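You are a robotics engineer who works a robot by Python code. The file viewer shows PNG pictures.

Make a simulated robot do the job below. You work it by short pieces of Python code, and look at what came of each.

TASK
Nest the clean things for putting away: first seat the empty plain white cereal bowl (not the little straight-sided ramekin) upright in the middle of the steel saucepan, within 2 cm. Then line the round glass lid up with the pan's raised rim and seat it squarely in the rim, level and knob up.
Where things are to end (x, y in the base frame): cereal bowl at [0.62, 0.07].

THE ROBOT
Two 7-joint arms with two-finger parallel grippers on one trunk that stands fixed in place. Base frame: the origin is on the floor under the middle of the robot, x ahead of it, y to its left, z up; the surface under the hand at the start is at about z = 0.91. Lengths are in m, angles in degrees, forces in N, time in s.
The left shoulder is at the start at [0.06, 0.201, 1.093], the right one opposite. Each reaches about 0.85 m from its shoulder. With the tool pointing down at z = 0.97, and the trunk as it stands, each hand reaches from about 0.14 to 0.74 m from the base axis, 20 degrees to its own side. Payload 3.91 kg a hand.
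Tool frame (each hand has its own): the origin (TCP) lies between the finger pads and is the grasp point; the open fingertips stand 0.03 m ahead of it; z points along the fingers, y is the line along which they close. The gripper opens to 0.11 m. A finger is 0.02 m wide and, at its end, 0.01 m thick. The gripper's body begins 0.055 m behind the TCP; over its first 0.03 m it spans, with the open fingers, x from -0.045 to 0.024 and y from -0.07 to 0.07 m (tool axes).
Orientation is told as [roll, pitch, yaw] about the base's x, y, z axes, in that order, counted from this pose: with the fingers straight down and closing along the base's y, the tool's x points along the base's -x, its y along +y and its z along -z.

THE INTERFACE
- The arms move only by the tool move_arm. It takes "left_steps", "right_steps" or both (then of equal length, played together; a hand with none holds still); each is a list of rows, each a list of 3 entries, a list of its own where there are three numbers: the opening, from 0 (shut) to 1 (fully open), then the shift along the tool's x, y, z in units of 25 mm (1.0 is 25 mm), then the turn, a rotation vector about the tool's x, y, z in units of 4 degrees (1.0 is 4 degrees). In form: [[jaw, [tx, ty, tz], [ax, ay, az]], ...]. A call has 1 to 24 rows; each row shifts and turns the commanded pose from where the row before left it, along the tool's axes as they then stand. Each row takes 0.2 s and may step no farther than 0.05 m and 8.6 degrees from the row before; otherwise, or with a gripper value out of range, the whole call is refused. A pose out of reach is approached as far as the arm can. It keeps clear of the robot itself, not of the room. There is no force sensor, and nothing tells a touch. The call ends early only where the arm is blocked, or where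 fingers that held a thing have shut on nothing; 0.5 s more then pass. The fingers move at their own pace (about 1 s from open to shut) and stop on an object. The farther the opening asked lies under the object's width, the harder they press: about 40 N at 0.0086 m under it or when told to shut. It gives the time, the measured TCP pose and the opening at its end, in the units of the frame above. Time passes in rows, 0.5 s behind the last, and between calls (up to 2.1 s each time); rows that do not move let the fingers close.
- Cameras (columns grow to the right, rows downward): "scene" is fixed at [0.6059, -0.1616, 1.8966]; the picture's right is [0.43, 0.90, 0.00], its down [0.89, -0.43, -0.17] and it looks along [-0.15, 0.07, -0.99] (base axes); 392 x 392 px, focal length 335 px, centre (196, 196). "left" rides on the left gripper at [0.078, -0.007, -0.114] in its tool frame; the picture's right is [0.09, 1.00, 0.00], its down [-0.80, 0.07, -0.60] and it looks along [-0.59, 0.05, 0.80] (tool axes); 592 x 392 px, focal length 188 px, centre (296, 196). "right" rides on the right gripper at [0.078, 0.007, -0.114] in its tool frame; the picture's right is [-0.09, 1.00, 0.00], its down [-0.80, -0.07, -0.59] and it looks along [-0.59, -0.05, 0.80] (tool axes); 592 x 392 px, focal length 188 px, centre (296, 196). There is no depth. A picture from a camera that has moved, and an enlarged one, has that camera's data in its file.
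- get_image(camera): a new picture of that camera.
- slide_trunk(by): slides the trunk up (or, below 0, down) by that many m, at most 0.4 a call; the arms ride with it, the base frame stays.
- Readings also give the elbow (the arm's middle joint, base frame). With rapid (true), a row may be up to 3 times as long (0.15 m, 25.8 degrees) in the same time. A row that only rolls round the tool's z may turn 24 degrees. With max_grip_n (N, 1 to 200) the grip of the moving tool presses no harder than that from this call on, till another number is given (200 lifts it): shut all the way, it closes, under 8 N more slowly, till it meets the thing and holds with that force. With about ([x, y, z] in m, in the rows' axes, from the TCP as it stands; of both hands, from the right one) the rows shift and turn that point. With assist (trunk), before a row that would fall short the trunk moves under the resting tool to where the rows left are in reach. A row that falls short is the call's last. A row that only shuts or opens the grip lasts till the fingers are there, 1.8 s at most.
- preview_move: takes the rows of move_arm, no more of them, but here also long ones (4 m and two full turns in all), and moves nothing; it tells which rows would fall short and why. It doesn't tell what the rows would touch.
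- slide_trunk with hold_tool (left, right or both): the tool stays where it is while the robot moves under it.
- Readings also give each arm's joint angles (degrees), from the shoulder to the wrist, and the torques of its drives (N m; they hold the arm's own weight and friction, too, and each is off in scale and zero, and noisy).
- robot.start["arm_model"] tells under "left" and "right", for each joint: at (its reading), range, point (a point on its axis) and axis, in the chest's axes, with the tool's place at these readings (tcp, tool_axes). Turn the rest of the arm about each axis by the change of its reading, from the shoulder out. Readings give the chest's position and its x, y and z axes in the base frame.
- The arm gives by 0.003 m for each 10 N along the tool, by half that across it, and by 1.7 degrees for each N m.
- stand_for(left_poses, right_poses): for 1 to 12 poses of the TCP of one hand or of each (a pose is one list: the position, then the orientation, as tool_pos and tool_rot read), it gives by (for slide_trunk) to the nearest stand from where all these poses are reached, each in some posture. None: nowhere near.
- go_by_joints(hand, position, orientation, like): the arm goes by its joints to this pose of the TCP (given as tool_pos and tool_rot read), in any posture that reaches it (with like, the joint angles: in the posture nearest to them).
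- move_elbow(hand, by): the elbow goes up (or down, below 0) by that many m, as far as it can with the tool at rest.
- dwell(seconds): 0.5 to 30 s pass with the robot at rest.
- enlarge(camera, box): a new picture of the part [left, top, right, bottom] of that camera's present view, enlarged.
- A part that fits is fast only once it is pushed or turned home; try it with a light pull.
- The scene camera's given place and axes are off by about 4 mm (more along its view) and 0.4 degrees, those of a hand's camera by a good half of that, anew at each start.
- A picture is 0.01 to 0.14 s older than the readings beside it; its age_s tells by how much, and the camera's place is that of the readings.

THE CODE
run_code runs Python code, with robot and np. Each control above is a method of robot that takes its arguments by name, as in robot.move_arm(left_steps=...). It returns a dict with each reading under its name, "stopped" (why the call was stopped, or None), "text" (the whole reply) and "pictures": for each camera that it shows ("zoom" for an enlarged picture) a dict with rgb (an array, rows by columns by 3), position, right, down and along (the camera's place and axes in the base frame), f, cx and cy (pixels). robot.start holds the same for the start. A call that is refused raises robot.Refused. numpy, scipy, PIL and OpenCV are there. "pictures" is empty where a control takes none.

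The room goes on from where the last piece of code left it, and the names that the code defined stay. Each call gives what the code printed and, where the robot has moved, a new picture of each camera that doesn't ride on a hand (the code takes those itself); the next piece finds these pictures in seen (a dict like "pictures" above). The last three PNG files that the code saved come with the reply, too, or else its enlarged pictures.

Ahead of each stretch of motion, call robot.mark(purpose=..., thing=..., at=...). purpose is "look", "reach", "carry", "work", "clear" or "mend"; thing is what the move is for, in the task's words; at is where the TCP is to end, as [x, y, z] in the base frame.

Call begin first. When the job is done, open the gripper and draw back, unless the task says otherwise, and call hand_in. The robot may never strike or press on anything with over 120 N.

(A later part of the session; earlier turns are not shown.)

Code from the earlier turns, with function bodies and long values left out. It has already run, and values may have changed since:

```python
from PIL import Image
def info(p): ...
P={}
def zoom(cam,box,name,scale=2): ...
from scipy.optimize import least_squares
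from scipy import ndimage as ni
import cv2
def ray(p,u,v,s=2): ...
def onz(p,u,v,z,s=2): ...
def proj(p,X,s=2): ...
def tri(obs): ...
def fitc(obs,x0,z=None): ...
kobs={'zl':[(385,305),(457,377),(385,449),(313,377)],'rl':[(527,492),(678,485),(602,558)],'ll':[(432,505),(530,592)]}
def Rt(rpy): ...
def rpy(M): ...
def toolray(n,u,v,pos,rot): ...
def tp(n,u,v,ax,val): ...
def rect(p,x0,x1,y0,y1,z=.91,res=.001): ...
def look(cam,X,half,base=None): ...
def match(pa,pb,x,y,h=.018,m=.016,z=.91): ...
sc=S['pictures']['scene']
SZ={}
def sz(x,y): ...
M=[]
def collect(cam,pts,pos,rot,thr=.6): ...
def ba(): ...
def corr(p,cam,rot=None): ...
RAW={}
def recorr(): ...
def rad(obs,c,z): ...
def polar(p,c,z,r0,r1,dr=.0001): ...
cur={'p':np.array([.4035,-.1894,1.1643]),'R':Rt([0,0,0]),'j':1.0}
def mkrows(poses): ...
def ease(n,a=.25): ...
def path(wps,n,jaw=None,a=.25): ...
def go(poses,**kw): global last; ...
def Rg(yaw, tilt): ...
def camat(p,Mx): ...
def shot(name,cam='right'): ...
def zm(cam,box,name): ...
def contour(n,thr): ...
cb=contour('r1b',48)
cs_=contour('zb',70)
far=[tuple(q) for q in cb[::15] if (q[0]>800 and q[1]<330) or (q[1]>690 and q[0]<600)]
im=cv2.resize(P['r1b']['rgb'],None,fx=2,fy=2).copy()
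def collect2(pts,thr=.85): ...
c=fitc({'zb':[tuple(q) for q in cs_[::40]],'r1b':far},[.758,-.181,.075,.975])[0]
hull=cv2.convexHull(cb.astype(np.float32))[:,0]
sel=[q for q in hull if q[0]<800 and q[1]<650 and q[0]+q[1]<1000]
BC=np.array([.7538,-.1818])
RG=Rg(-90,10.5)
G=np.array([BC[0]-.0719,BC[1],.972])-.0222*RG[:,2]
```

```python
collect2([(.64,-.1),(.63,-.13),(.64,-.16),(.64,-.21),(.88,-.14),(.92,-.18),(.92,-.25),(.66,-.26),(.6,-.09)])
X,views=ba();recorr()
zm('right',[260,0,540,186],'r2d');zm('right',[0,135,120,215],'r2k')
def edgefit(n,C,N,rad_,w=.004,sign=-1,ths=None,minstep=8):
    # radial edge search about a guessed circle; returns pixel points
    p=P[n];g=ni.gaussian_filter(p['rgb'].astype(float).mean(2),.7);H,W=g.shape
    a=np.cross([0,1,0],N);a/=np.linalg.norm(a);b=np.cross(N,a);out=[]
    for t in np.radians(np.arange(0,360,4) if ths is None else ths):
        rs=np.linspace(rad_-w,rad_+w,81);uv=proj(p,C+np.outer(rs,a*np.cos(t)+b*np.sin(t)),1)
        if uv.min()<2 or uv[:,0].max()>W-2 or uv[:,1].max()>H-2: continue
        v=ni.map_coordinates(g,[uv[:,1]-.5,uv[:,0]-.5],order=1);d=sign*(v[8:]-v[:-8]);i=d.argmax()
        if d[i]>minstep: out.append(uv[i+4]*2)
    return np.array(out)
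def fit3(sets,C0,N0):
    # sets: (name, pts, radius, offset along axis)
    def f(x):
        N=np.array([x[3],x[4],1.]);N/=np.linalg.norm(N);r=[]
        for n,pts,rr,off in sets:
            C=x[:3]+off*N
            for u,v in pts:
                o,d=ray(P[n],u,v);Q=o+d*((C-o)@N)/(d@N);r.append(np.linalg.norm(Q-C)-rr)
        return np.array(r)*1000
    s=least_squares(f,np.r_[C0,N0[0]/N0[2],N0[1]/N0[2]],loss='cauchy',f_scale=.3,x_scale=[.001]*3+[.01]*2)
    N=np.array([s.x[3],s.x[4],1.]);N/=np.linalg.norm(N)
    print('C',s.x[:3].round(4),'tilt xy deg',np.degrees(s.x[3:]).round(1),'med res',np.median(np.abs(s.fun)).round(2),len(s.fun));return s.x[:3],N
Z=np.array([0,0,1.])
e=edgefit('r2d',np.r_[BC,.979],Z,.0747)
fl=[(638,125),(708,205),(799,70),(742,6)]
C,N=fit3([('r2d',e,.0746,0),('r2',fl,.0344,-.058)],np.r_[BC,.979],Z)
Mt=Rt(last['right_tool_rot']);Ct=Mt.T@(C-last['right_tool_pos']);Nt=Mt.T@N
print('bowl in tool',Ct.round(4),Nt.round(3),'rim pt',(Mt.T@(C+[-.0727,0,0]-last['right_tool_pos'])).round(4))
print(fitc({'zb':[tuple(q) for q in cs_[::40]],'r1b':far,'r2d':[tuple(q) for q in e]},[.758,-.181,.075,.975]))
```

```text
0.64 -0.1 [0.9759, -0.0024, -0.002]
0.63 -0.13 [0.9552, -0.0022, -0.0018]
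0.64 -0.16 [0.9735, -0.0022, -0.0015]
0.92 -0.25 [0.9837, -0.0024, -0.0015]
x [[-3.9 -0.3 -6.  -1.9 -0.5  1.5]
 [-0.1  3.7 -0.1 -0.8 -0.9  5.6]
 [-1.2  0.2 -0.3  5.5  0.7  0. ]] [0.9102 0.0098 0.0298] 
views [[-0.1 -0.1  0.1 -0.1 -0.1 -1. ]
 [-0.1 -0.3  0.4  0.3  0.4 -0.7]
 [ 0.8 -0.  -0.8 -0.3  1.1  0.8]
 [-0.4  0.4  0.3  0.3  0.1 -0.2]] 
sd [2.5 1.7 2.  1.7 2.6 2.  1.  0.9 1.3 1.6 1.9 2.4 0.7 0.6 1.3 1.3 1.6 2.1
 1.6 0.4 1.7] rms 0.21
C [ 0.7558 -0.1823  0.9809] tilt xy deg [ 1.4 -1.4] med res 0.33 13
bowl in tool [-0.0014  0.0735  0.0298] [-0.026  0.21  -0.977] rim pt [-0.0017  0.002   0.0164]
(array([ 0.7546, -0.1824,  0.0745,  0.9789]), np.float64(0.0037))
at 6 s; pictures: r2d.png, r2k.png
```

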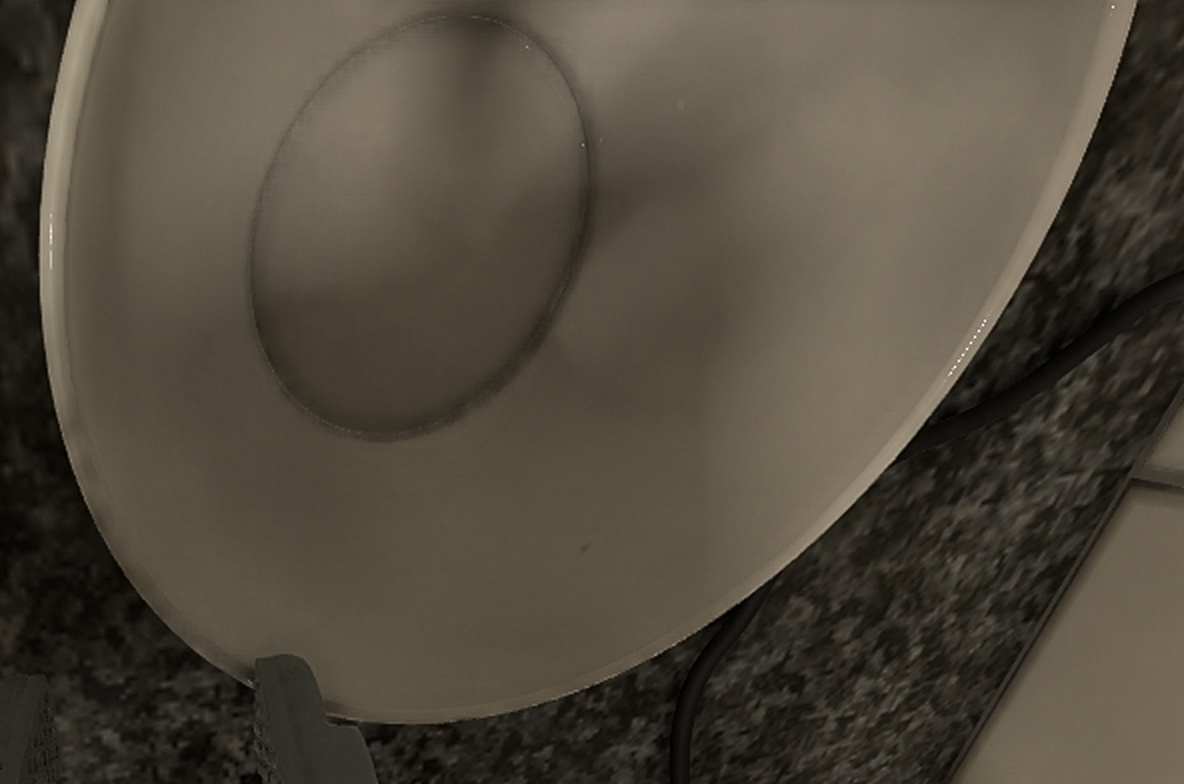

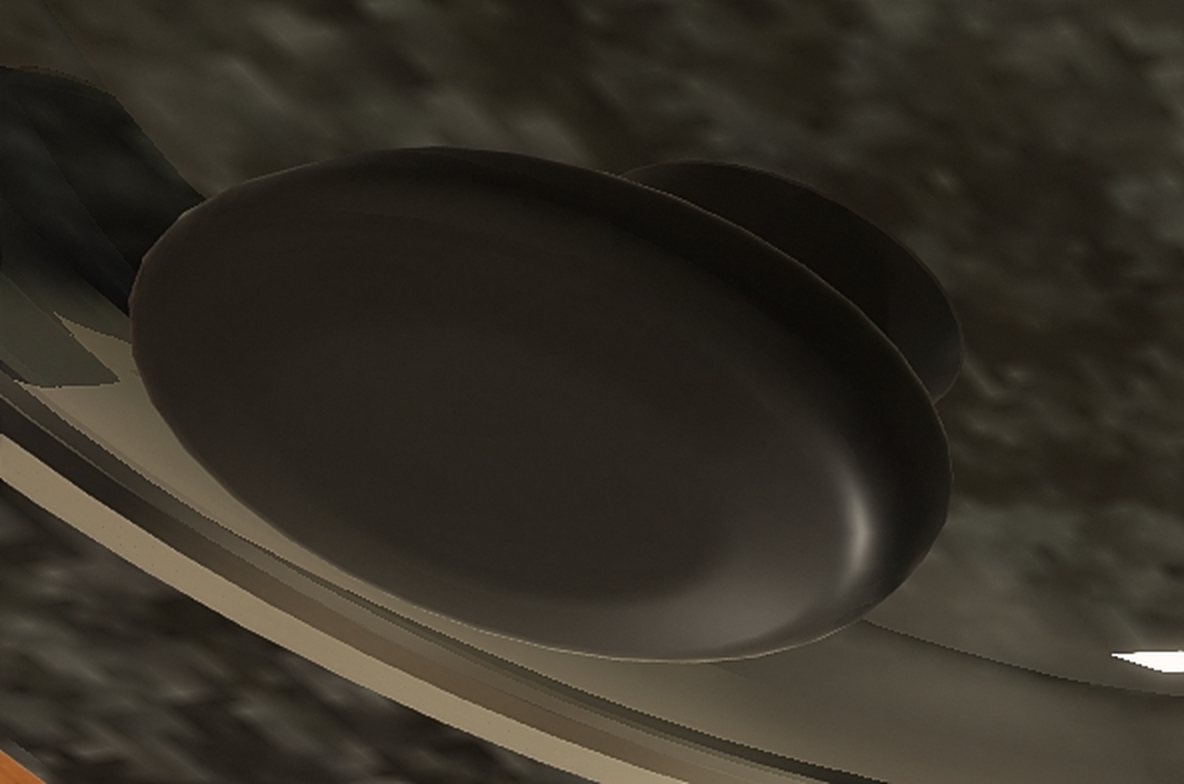

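```python
def circ(C,N,r_,n=120):
    a=np.cross([0,1,0],N);a/=np.linalg.norm(a);b=np.cross(N,a);t=np.linspace(0,2*np.pi,n,endpoint=False)
    return C+r_*(np.outer(np.cos(t),a)+np.outer(np.sin(t),b))
def overlay(n,sets,pts=None,fn='o.png'):
    im=cv2.resize(P[n]['rgb'],None,fx=2,fy=2,interpolation=cv2.INTER_CUBIC);im=(255*(im/255)**.75).astype(np.uint8).copy()
    for s in sets:
        for q in proj(P[n],s):
            if abs(q).max()<5000: cv2.circle(im,(int(q[0]),int(q[1])),1,(255,0,0),-1)
    if pts is not None:
        for q in pts: cv2.circle(im,(int(q[0]),int(q[1])),3,(0,255,0))
    Image.fromarray(im).save(fn)
print(info(RAW['r2d'][0]),len(e))
overlay('r2d',[circ(np.r_[BC,.979],Z,.0746),circ(np.r_[BC,.921],Z,.0344)],e)
overlay('r2',[circ(np.r_[BC,.979],Z,.0746),circ(np.r_[BC,.921],Z,.0344),circ(np.array([.509,-.16,.919]),Z,.09)],fn='o2.png')
```

```text
{'position': [0.6637, -0.1049, 1.1103], 'right': [0.9785, -0.0901, 0.1855], 'down': [-0.1823, -0.7987, 0.5734], 'along': [0.0965, -0.5949, -0.798], 'f': 396.5, 'cx': 76.8, 'cy': 413.1, 'age_s': 0.047, 'rgb': (392, 592, 3)} 9
at 6 s; pictures: o.png, o2.png
```

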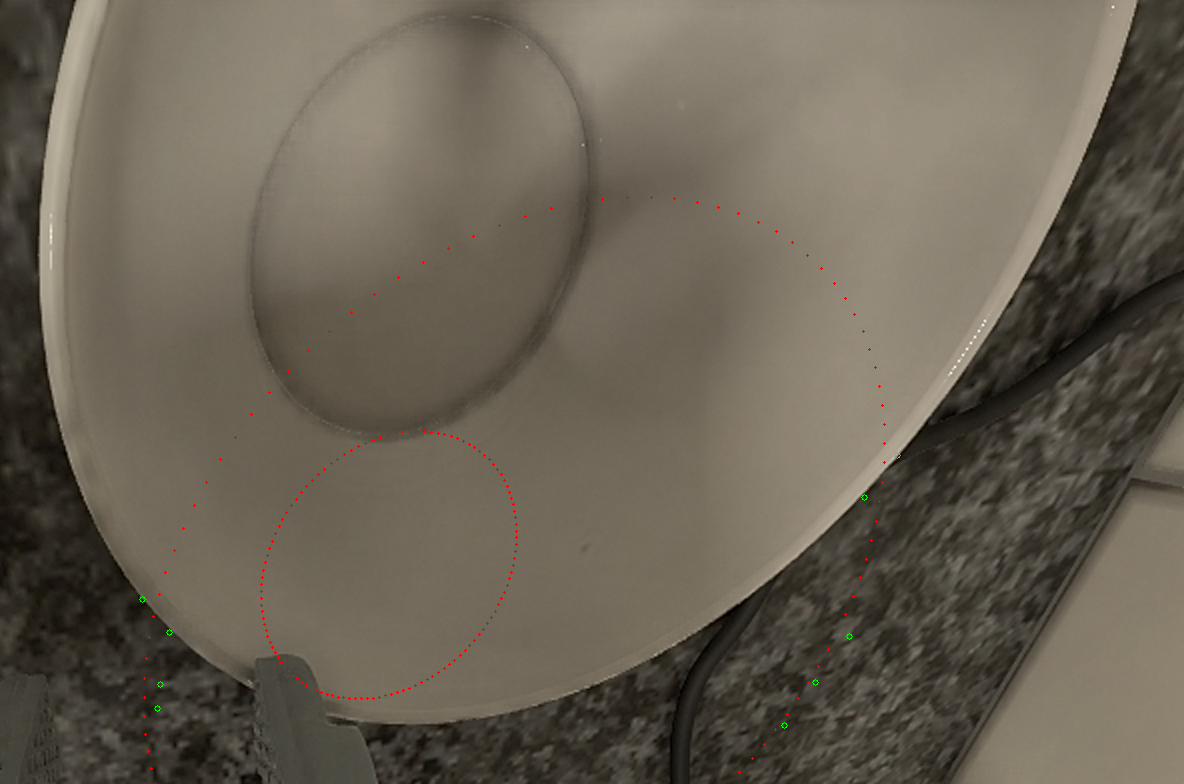

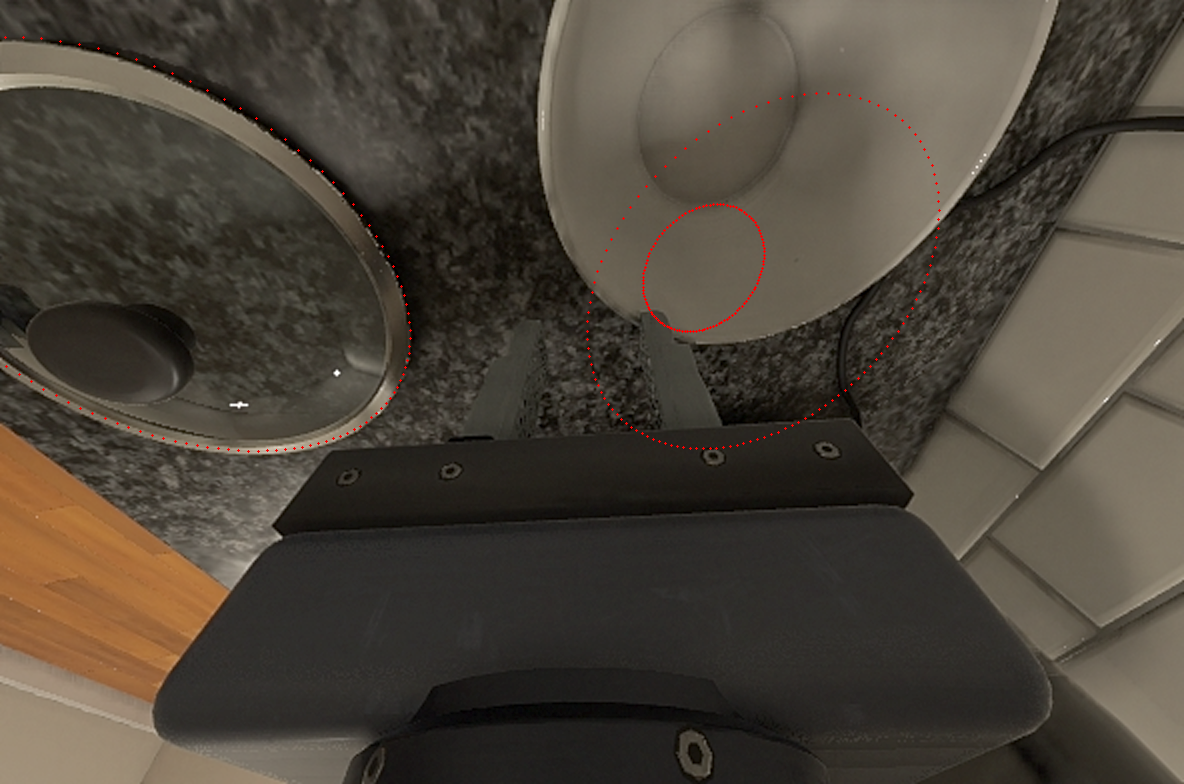

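```python
zm('scene',[196,257,276,337],'zb2')
rimpts=[(76,0),(48,130),(39,270),(60,425),(115,565),(200,655),(420,723),(580,690),(770,580),(895,460),(1020,285),(1090,145),(1136,5)]
flp=[(251,265),(385,438),(591,170),(465,16),(530,345),(310,100)]
C,N=fit3([('r2d',rimpts,.0746,0),('r2d',flp,.0344,-.058)],np.array([.755,-.11,.979]),Z)
e=edgefit('r2d',C,N,.0747)
C,N=fit3([('r2d',e,.0746,0),('r2d',flp,.0344,-.058)],C,N)
e2=edgefit('zb2',C,N,.0747,minstep=25)
print(fitc({'zb2':[tuple(q) for q in e2],'r2d':rimpts},[.758,-.11,.075,.975]))
overlay('zb2',[circ(C,N,.0746),circ(C-.058*N,N,.0344)],e2)
zm('scene',[130,130,350,350],'z2')
print(robot.get_image(camera='right')['text'])
```

```text
C [ 0.7453 -0.1195  0.9823] tilt xy deg [-6.5 -5.7] med res 0.11 19
C [ 0.7453 -0.1197  0.9823] tilt xy deg [-6.3 -5.7] med res 0.08 61
(array([ 0.7466, -0.1186,  0.0742,  0.9871]), np.float64(0.0068))
taken
at 6 s; pictures: zb2.png, o.png, z2.png
```

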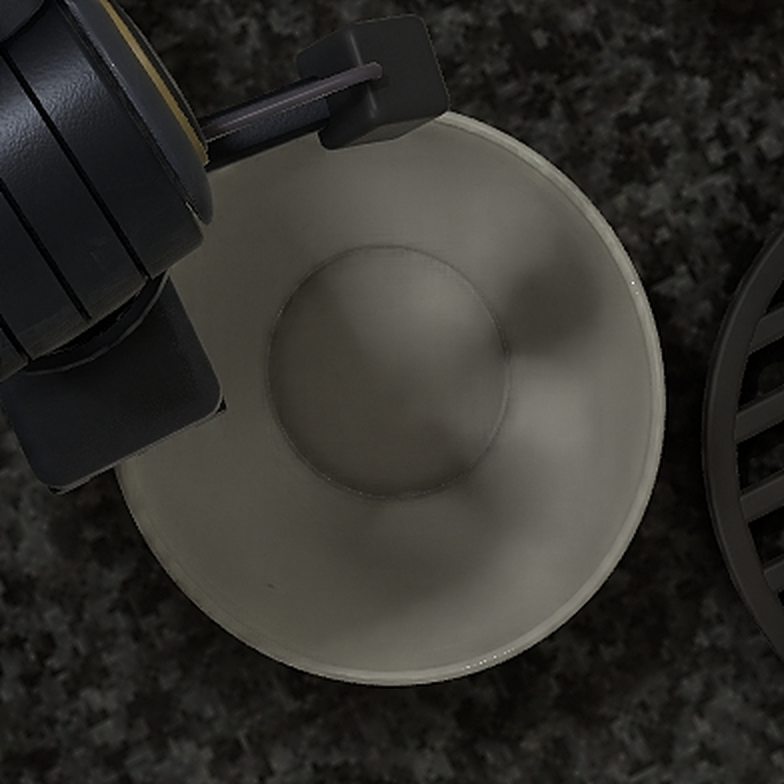

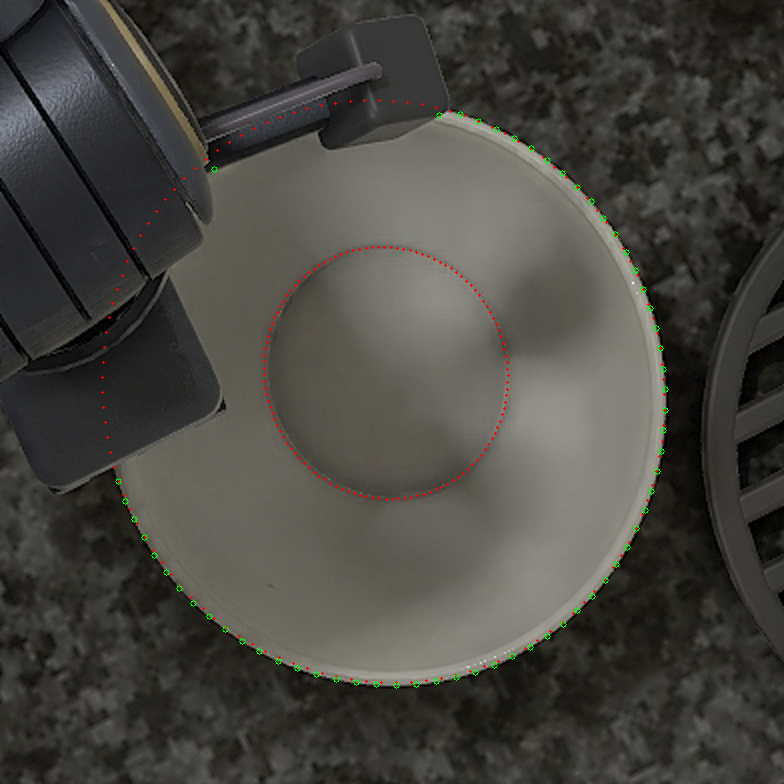

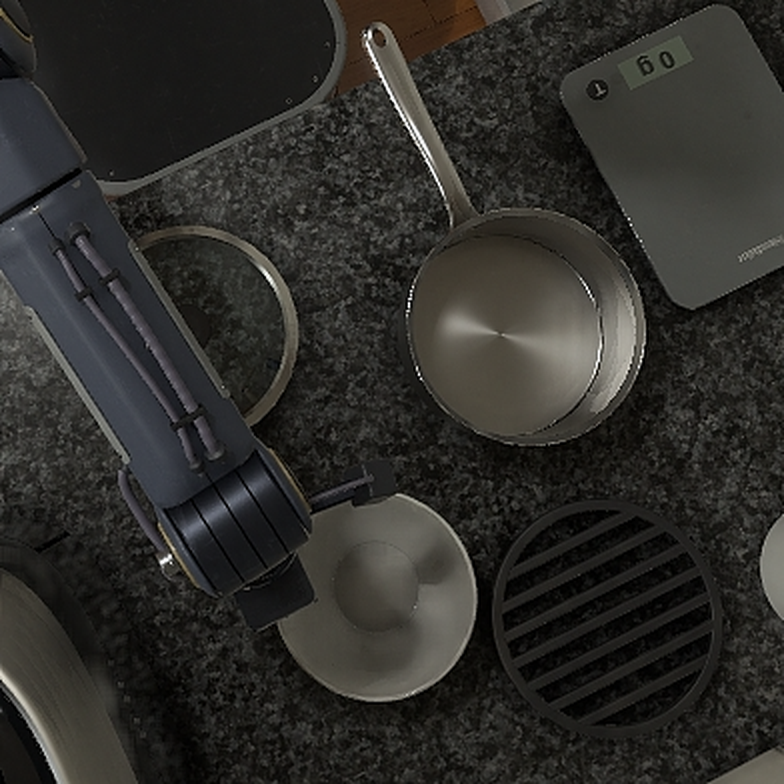

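```python
BC=np.array([.753,-.113]);RG=Rg(-60,10.5)
def grasp(BC,RG):
    u=RG[:2,1]/np.linalg.norm(RG[:2,1]);return np.r_[BC-.0719*u,.9715]-.0222*RG[:,2]
G=grasp(BC,RG);A=G-.032*RG[:,2]
robot.mark(purpose='mend',thing='white cereal bowl',at=A.tolist())
p0,R_=cur['p'].copy(),cur['R'].copy()
up=[(p0+[0,0,dz],R_,.36) for dz in(.002,.005,.009,.015)]
cur['p']=up[-1][0];rest=path([(p0+[0,.004,.028],Rg(-86,10.5)),(A,RG)],6,a=.2);cur['p']=p0
r=go(up+rest)
shot('r3');zm('right',[270,20,500,220],'r3b');zm('scene',[196,257,276,337],'zb3')
e=edgefit('r3b',np.r_[BC,.979],Z,.0747,w=.006,minstep=14);C,N=fit3([('r3b',e,.0746,0)],np.r_[BC,.979],Z)
e2=edgefit('zb3',C,N,.0747,minstep=25);C,N=fit3([('r3b',e,.0746,0),('zb3',e2,.0746,0)],C,N)
overlay('r3b',[circ(C,N,.0746),circ(C-.058*N,N,.0344)],e)
```

```text
stopped None t 8.7 pos [0.6798, -0.1526, 1.0274] rot [10.4, 0.1, -59.9] w 0.0397 
 cmd [ 0.6822 -0.1539  1.0248] [ 10.5   0.  -60. ] err mm [-2.4  1.3  2.6] 
 q [-8.5, 57.6, -3.1, 44.1, -13.6, 71.4, 68.9] tq [-6.0, -24.01, 2.67, -4.81, 0.24, -0.28, -0.03] elbow [0.3412, -0.2254, 1.2763] chest [0.0017, -0.0003, 1.0931]
C [ 0.7529 -0.1109  0.9785] tilt xy deg [-0.5  0.6] med res 0.19 82
C [ 0.753 -0.112  0.978] tilt xy deg [-0.9 -0.1] med res 0.32 158
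at 9 s; pictures: scene, r3b.png, zb3.png, o.png
```

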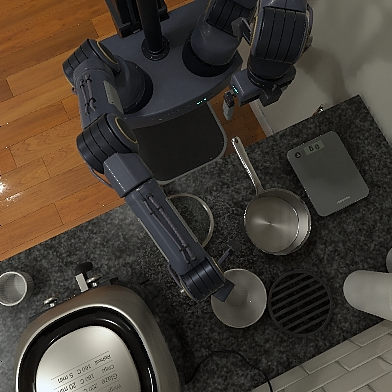

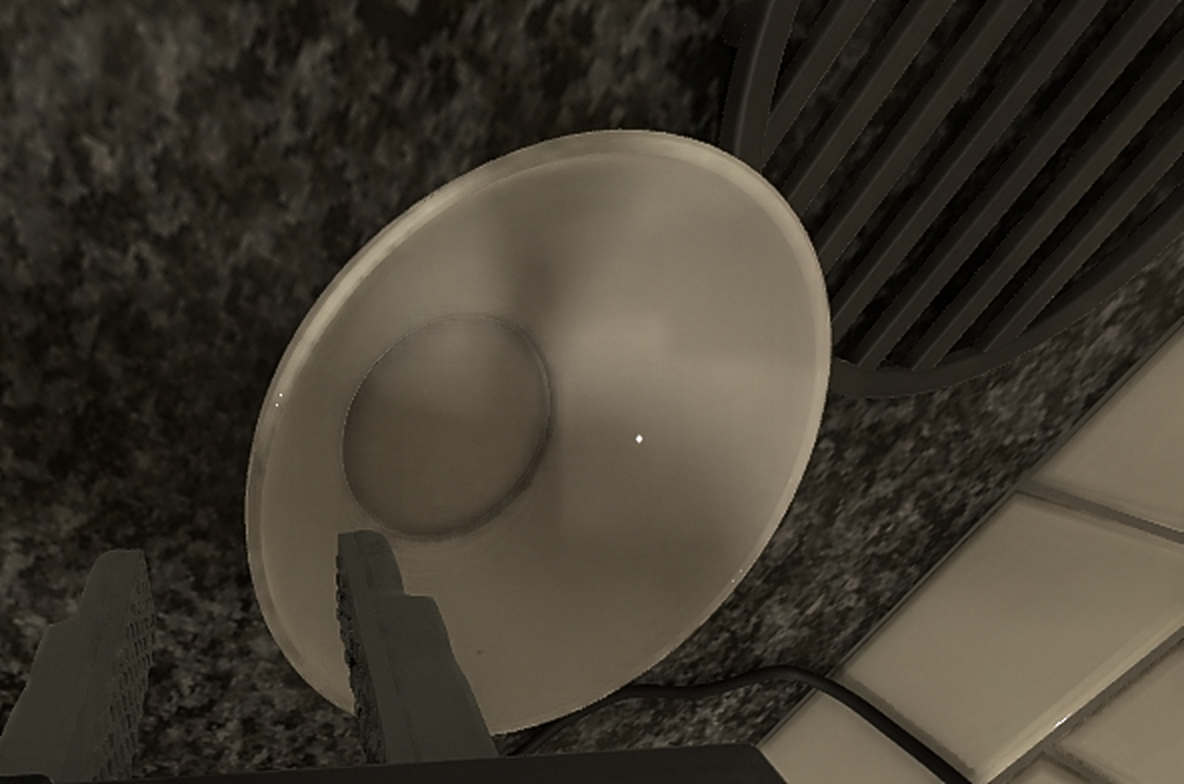

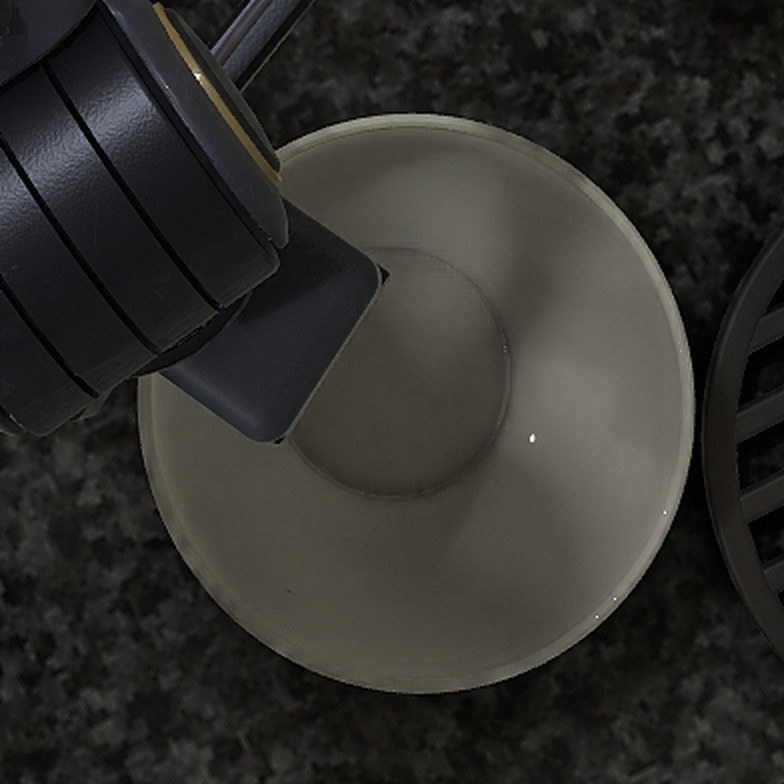

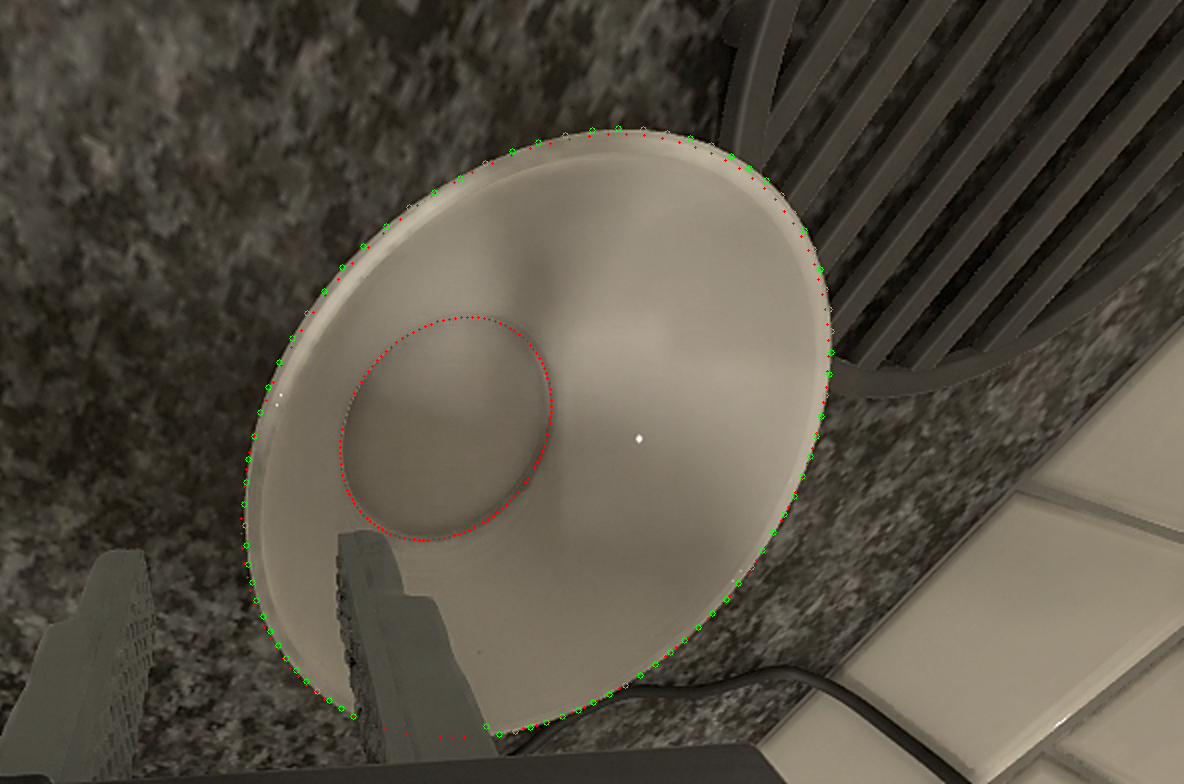

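```python
cur['p']=cur['p']+[-.0015,.0008,.0022]
BC=np.array([.7533,-.1115]);G=grasp(BC,RG)
robot.mark(purpose='reach',thing='white cereal bowl',at=G.tolist())
r=go(path([(G,RG)],4,a=.35))
def bowlfit(tag,C0,N0,w=.006):
    zm('right',[270,20,500,220],'rb'+tag);zm('scene',list(proj(sc,C0,1)[0].round()-40)+list(proj(sc,C0,1)[0].round()+40),'zb'+tag)
    e=edgefit('rb'+tag,C0,N0,.0747,w=w,minstep=12);C,N=fit3([('rb'+tag,e,.0746,0)],C0,N0)
    e=edgefit('rb'+tag,C,N,.0747,w=.003,minstep=10);C,N=fit3([('rb'+tag,e,.0746,0)],C,N)
    overlay('rb'+tag,[circ(C,N,.0746),circ(C-.058*N,N,.0344)],e)
    overlay('zb'+tag,[circ(C,N,.0746),circ(C-.058*N,N,.0344)],fn='o2.png')
    Mt=Rt(last['right_tool_rot']);Ct=Mt.T@(C-last['right_tool_pos']);Nt=Mt.T@N
    u=np.array([0,1,0])-Nt*Nt[1];u/=np.linalg.norm(u)
    print('bowl in tool',Ct.round(4),Nt.round(3),'rim pt',(Ct-.0727*u).round(4));return C,N,Ct,Nt
C,N,Ct,Nt=bowlfit('4',np.r_[BC,.979],Z)
```

```text
stopped None t 9.9 pos [0.6871, -0.1493, 0.9914] rot [10.4, 0.2, -60.0] w 0.0397 
 cmd [ 0.6875 -0.1495  0.9933] [ 10.5   0.  -60. ] err mm [-0.4  0.2 -1.9] 
 q [-7.6, 60.8, -3.3, 44.2, -13.5, 68.0, 68.9] tq [-5.66, -24.54, 2.28, -4.36, 0.14, -0.34, -0.05] elbow [0.3517, -0.2219, 1.2637] chest [0.0017, -0.0002, 1.0931]
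C [ 0.7542 -0.1111  0.9774] tilt xy deg [-0.9  0.2] med res 0.21 69
C [ 0.7542 -0.1109  0.9777] tilt xy deg [-0.6  0.4] med res 0.19 70
bowl in tool [-0.0004  0.0736  0.0274] [ 0.015  0.175 -0.985] rim pt [-0.0002  0.002   0.0147]
at 10 s; pictures: scene, zb4.png, o.png, o2.png
```

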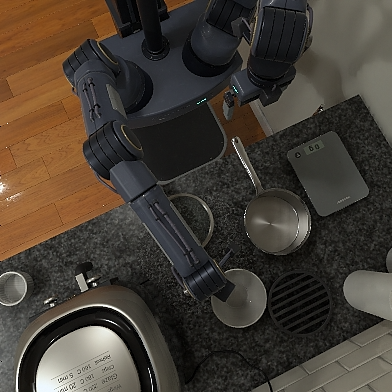

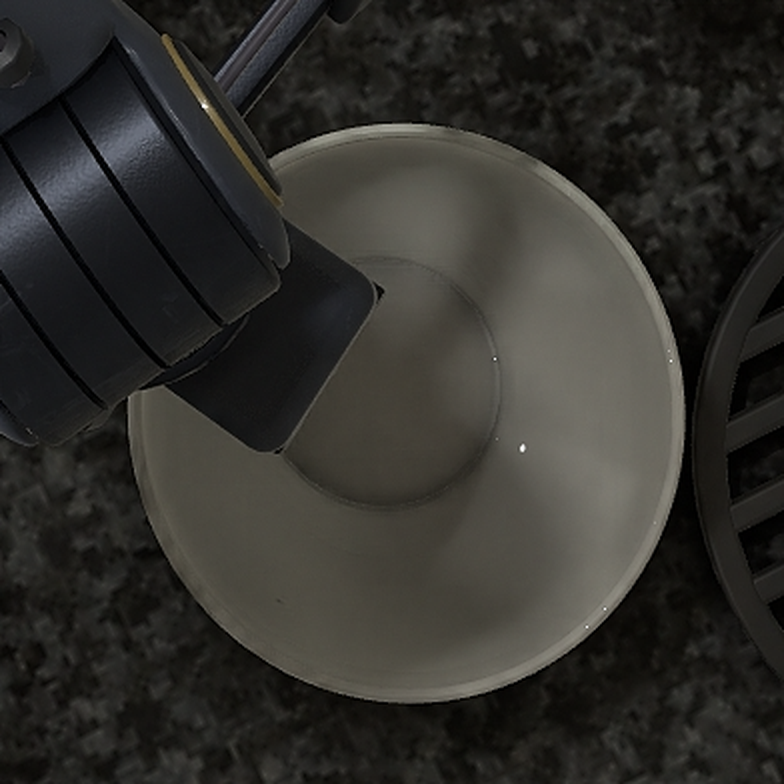

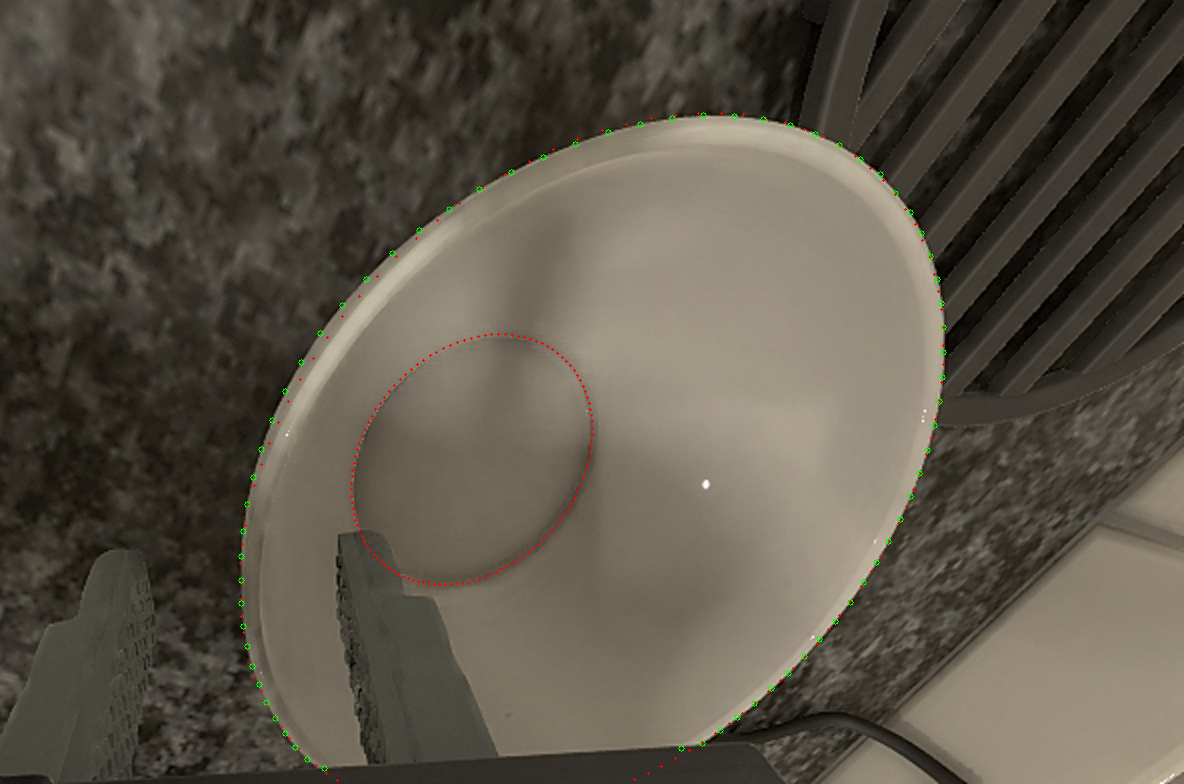

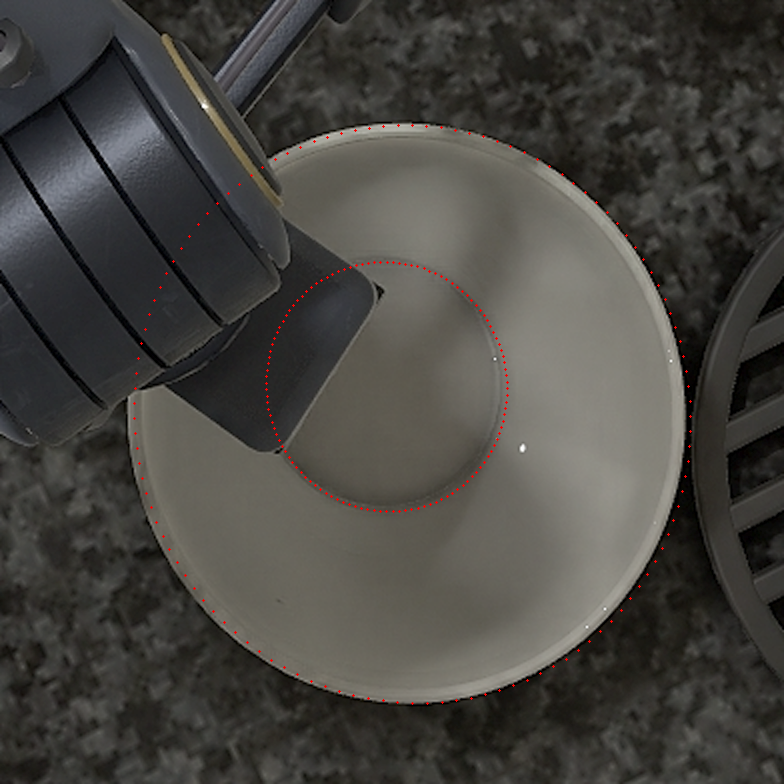

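```python
r=go([(cur['p'],cur['R'],0.0)])
C,N,Ct,Nt=bowlfit('5',C,N)
if r['right_grip_width']>0.0008 and abs(Ct[1]-.072)<.005:
    T=cur['p']+[-.004,.004,.06]
    robot.mark(purpose='carry',thing='white cereal bowl',at=T.tolist())
    r=go(path([(T,RG)],6,a=.45))
    Mt=Rt(last['right_tool_rot'])
    C,N,Ct,Nt=bowlfit('6',last['right_tool_pos']+Mt@Ct,Mt@Nt,w=.009)
```

```text
stopped None t 10.9 pos [0.6889, -0.1489, 0.9947] rot [11.2, 0.2, -60.2] w 0.0044 
 cmd [ 0.6875 -0.1495  0.9933] [ 10.5   0.  -60. ] err mm [1.4 0.6 1.4] 
 q [-7.5, 60.3, -3.1, 44.7, -13.3, 67.1, 68.9] tq [-4.91, -21.59, 2.07, -3.29, -0.01, 0.39, -0.1] elbow [0.3528, -0.2249, 1.2673] chest [0.0016, -0.0002, 1.0932]
C [ 0.7527 -0.1083  0.9761] tilt xy deg [-0.1  2.1] med res 0.23 67
C [ 0.7497 -0.11    0.979 ] tilt xy deg [0.6 1.1] med res 0.09 65
bowl in tool [0.0035 0.0677 0.0294] [ 0.014  0.212 -0.977] rim pt [ 0.0037 -0.0033  0.014 ]
stopped None t 12.6 pos [0.6829, -0.1443, 1.0539] rot [10.3, -0.1, -60.1] w 0.0031 
 cmd [ 0.6835 -0.1455  1.0533] [ 10.5   0.  -60. ] err mm [-0.6  1.2  0.6] 
 q [-10.1, 58.0, -3.7, 39.3, -13.3, 76.2, 69.3] tq [-6.45, -26.63, 2.26, -5.55, 0.17, -0.55, -0.01] elbow [0.3428, -0.2154, 1.2785] chest [0.0035, -0.0006, 1.0929]
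C [ 0.7461 -0.1063  1.0306] tilt xy deg [-1.8  4.9] med res 0.86 62
C [ 0.7463 -0.1057  1.0296] tilt xy deg [-2.3  4. ] med res 0.35 41
bowl in tool [0.0019 0.0687 0.0371] [ 0.078  0.179 -0.981] rim pt [ 0.0029 -0.0028  0.0242]
at 13 s; pictures: scene, zb6.png, o.png, o2.png
```

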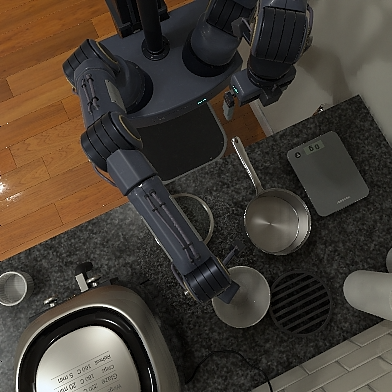

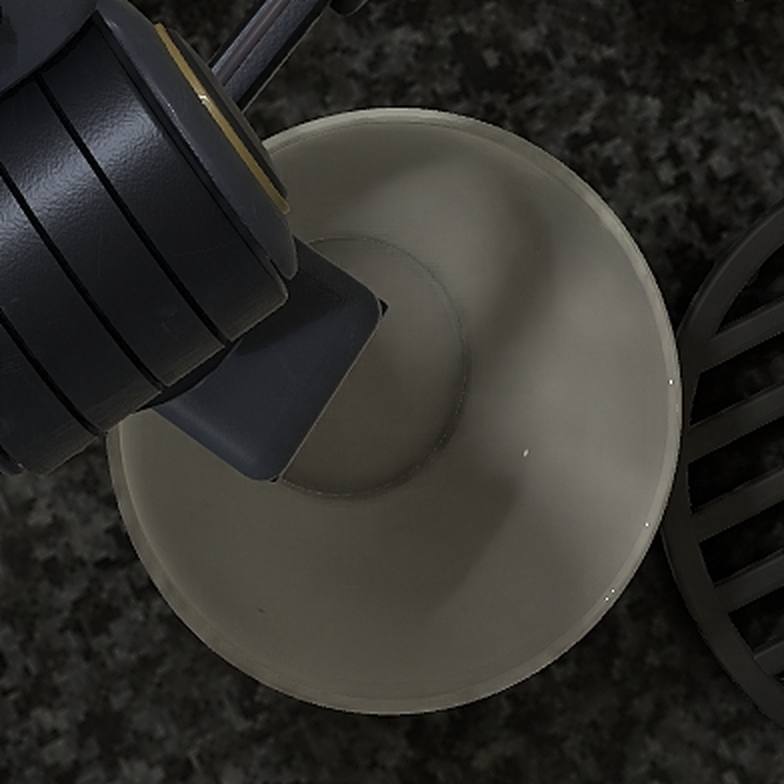

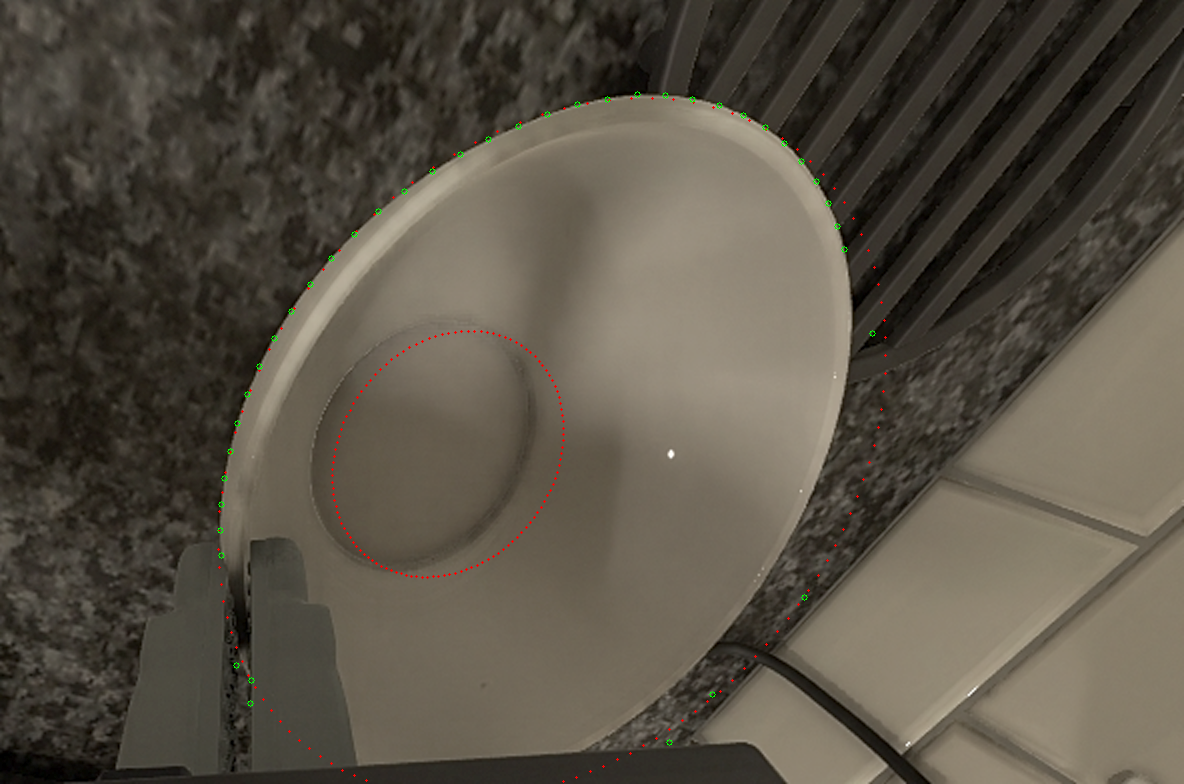

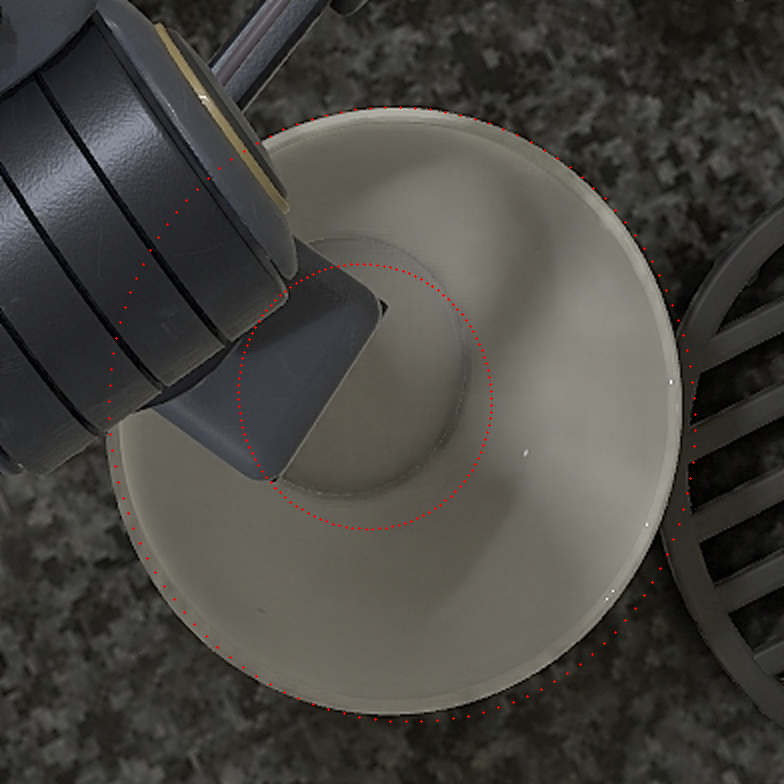

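```python
def report(C,N):
    Mt=Rt(last['right_tool_rot']);Ct=Mt.T@(C-last['right_tool_pos']);Nt=Mt.T@N
    u=np.array([0,1,0])-Nt*Nt[1];u/=np.linalg.norm(u)
    print('bowl in tool',Ct.round(4),Nt.round(3),'ang',np.degrees(np.arcsin(Nt[1])).round(1),'rim pt',(Ct-.0727*u).round(4));return Ct,Nt
rp_=[(650,95),(783,143),(844,249),(852,320),(830,450),(780,565),(700,662),(585,748)];fp_=[(311,470),(400,571),(533,410),(450,320)]
C,N=fit3([('rb6',rp_,.0746,0),('rb6',fp_,.0344,-.058)],C,N);Ct,Nt=report(C,N)
e=edgefit('rb6',C,N,.0747,w=.003,minstep=10,ths=np.arange(-70,110,4));e2=edgefit('zb6',C,N,.0747,w=.004,minstep=20)
C,N=fit3([('rb6',e,.0746,0),('rb6',fp_*3,.0344,-.058)],C,N);Ct,Nt=report(C,N)
C2,N2=fit3([('zb6',e2,.0746,0),('zb6',[(340,237),(468,365),(340,498),(430,460),(430,272)]*3,.0344,-.058)],C,N);report(C2,N2)
overlay('rb6',[circ(C,N,.0746),circ(C-.058*N,N,.0344)],e)
zm('right',[265,135,330,220],'rg6')
Image.fromarray(P['rb5']['rgb']).resize((1184,784)).save('o2.png')
```

```text
C [ 0.7461 -0.1056  1.0286] tilt xy deg [5.5 4.6] med res 0.11 12
bowl in tool [0.0021 0.0683 0.0381] [ 0.02   0.297 -0.955] ang 17.3 rim pt [ 0.0025 -0.0011  0.0165]
C [ 0.7469 -0.1053  1.0292] tilt xy deg [6.8 5.1] med res 0.08 49
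bowl in tool [0.0019 0.0693 0.0377] [ 0.016  0.32  -0.947] ang 18.7 rim pt [0.0023 0.0004 0.0144]
C [ 0.7451 -0.1075  1.0317] tilt xy deg [6.2 4.3] med res 0.12 89
bowl in tool [0.0009 0.0672 0.0348] [ 0.009  0.306 -0.952] ang 17.8 rim pt [ 0.0012 -0.002   0.0125]
at 13 s; pictures: o.png, rg6.png, o2.png
```

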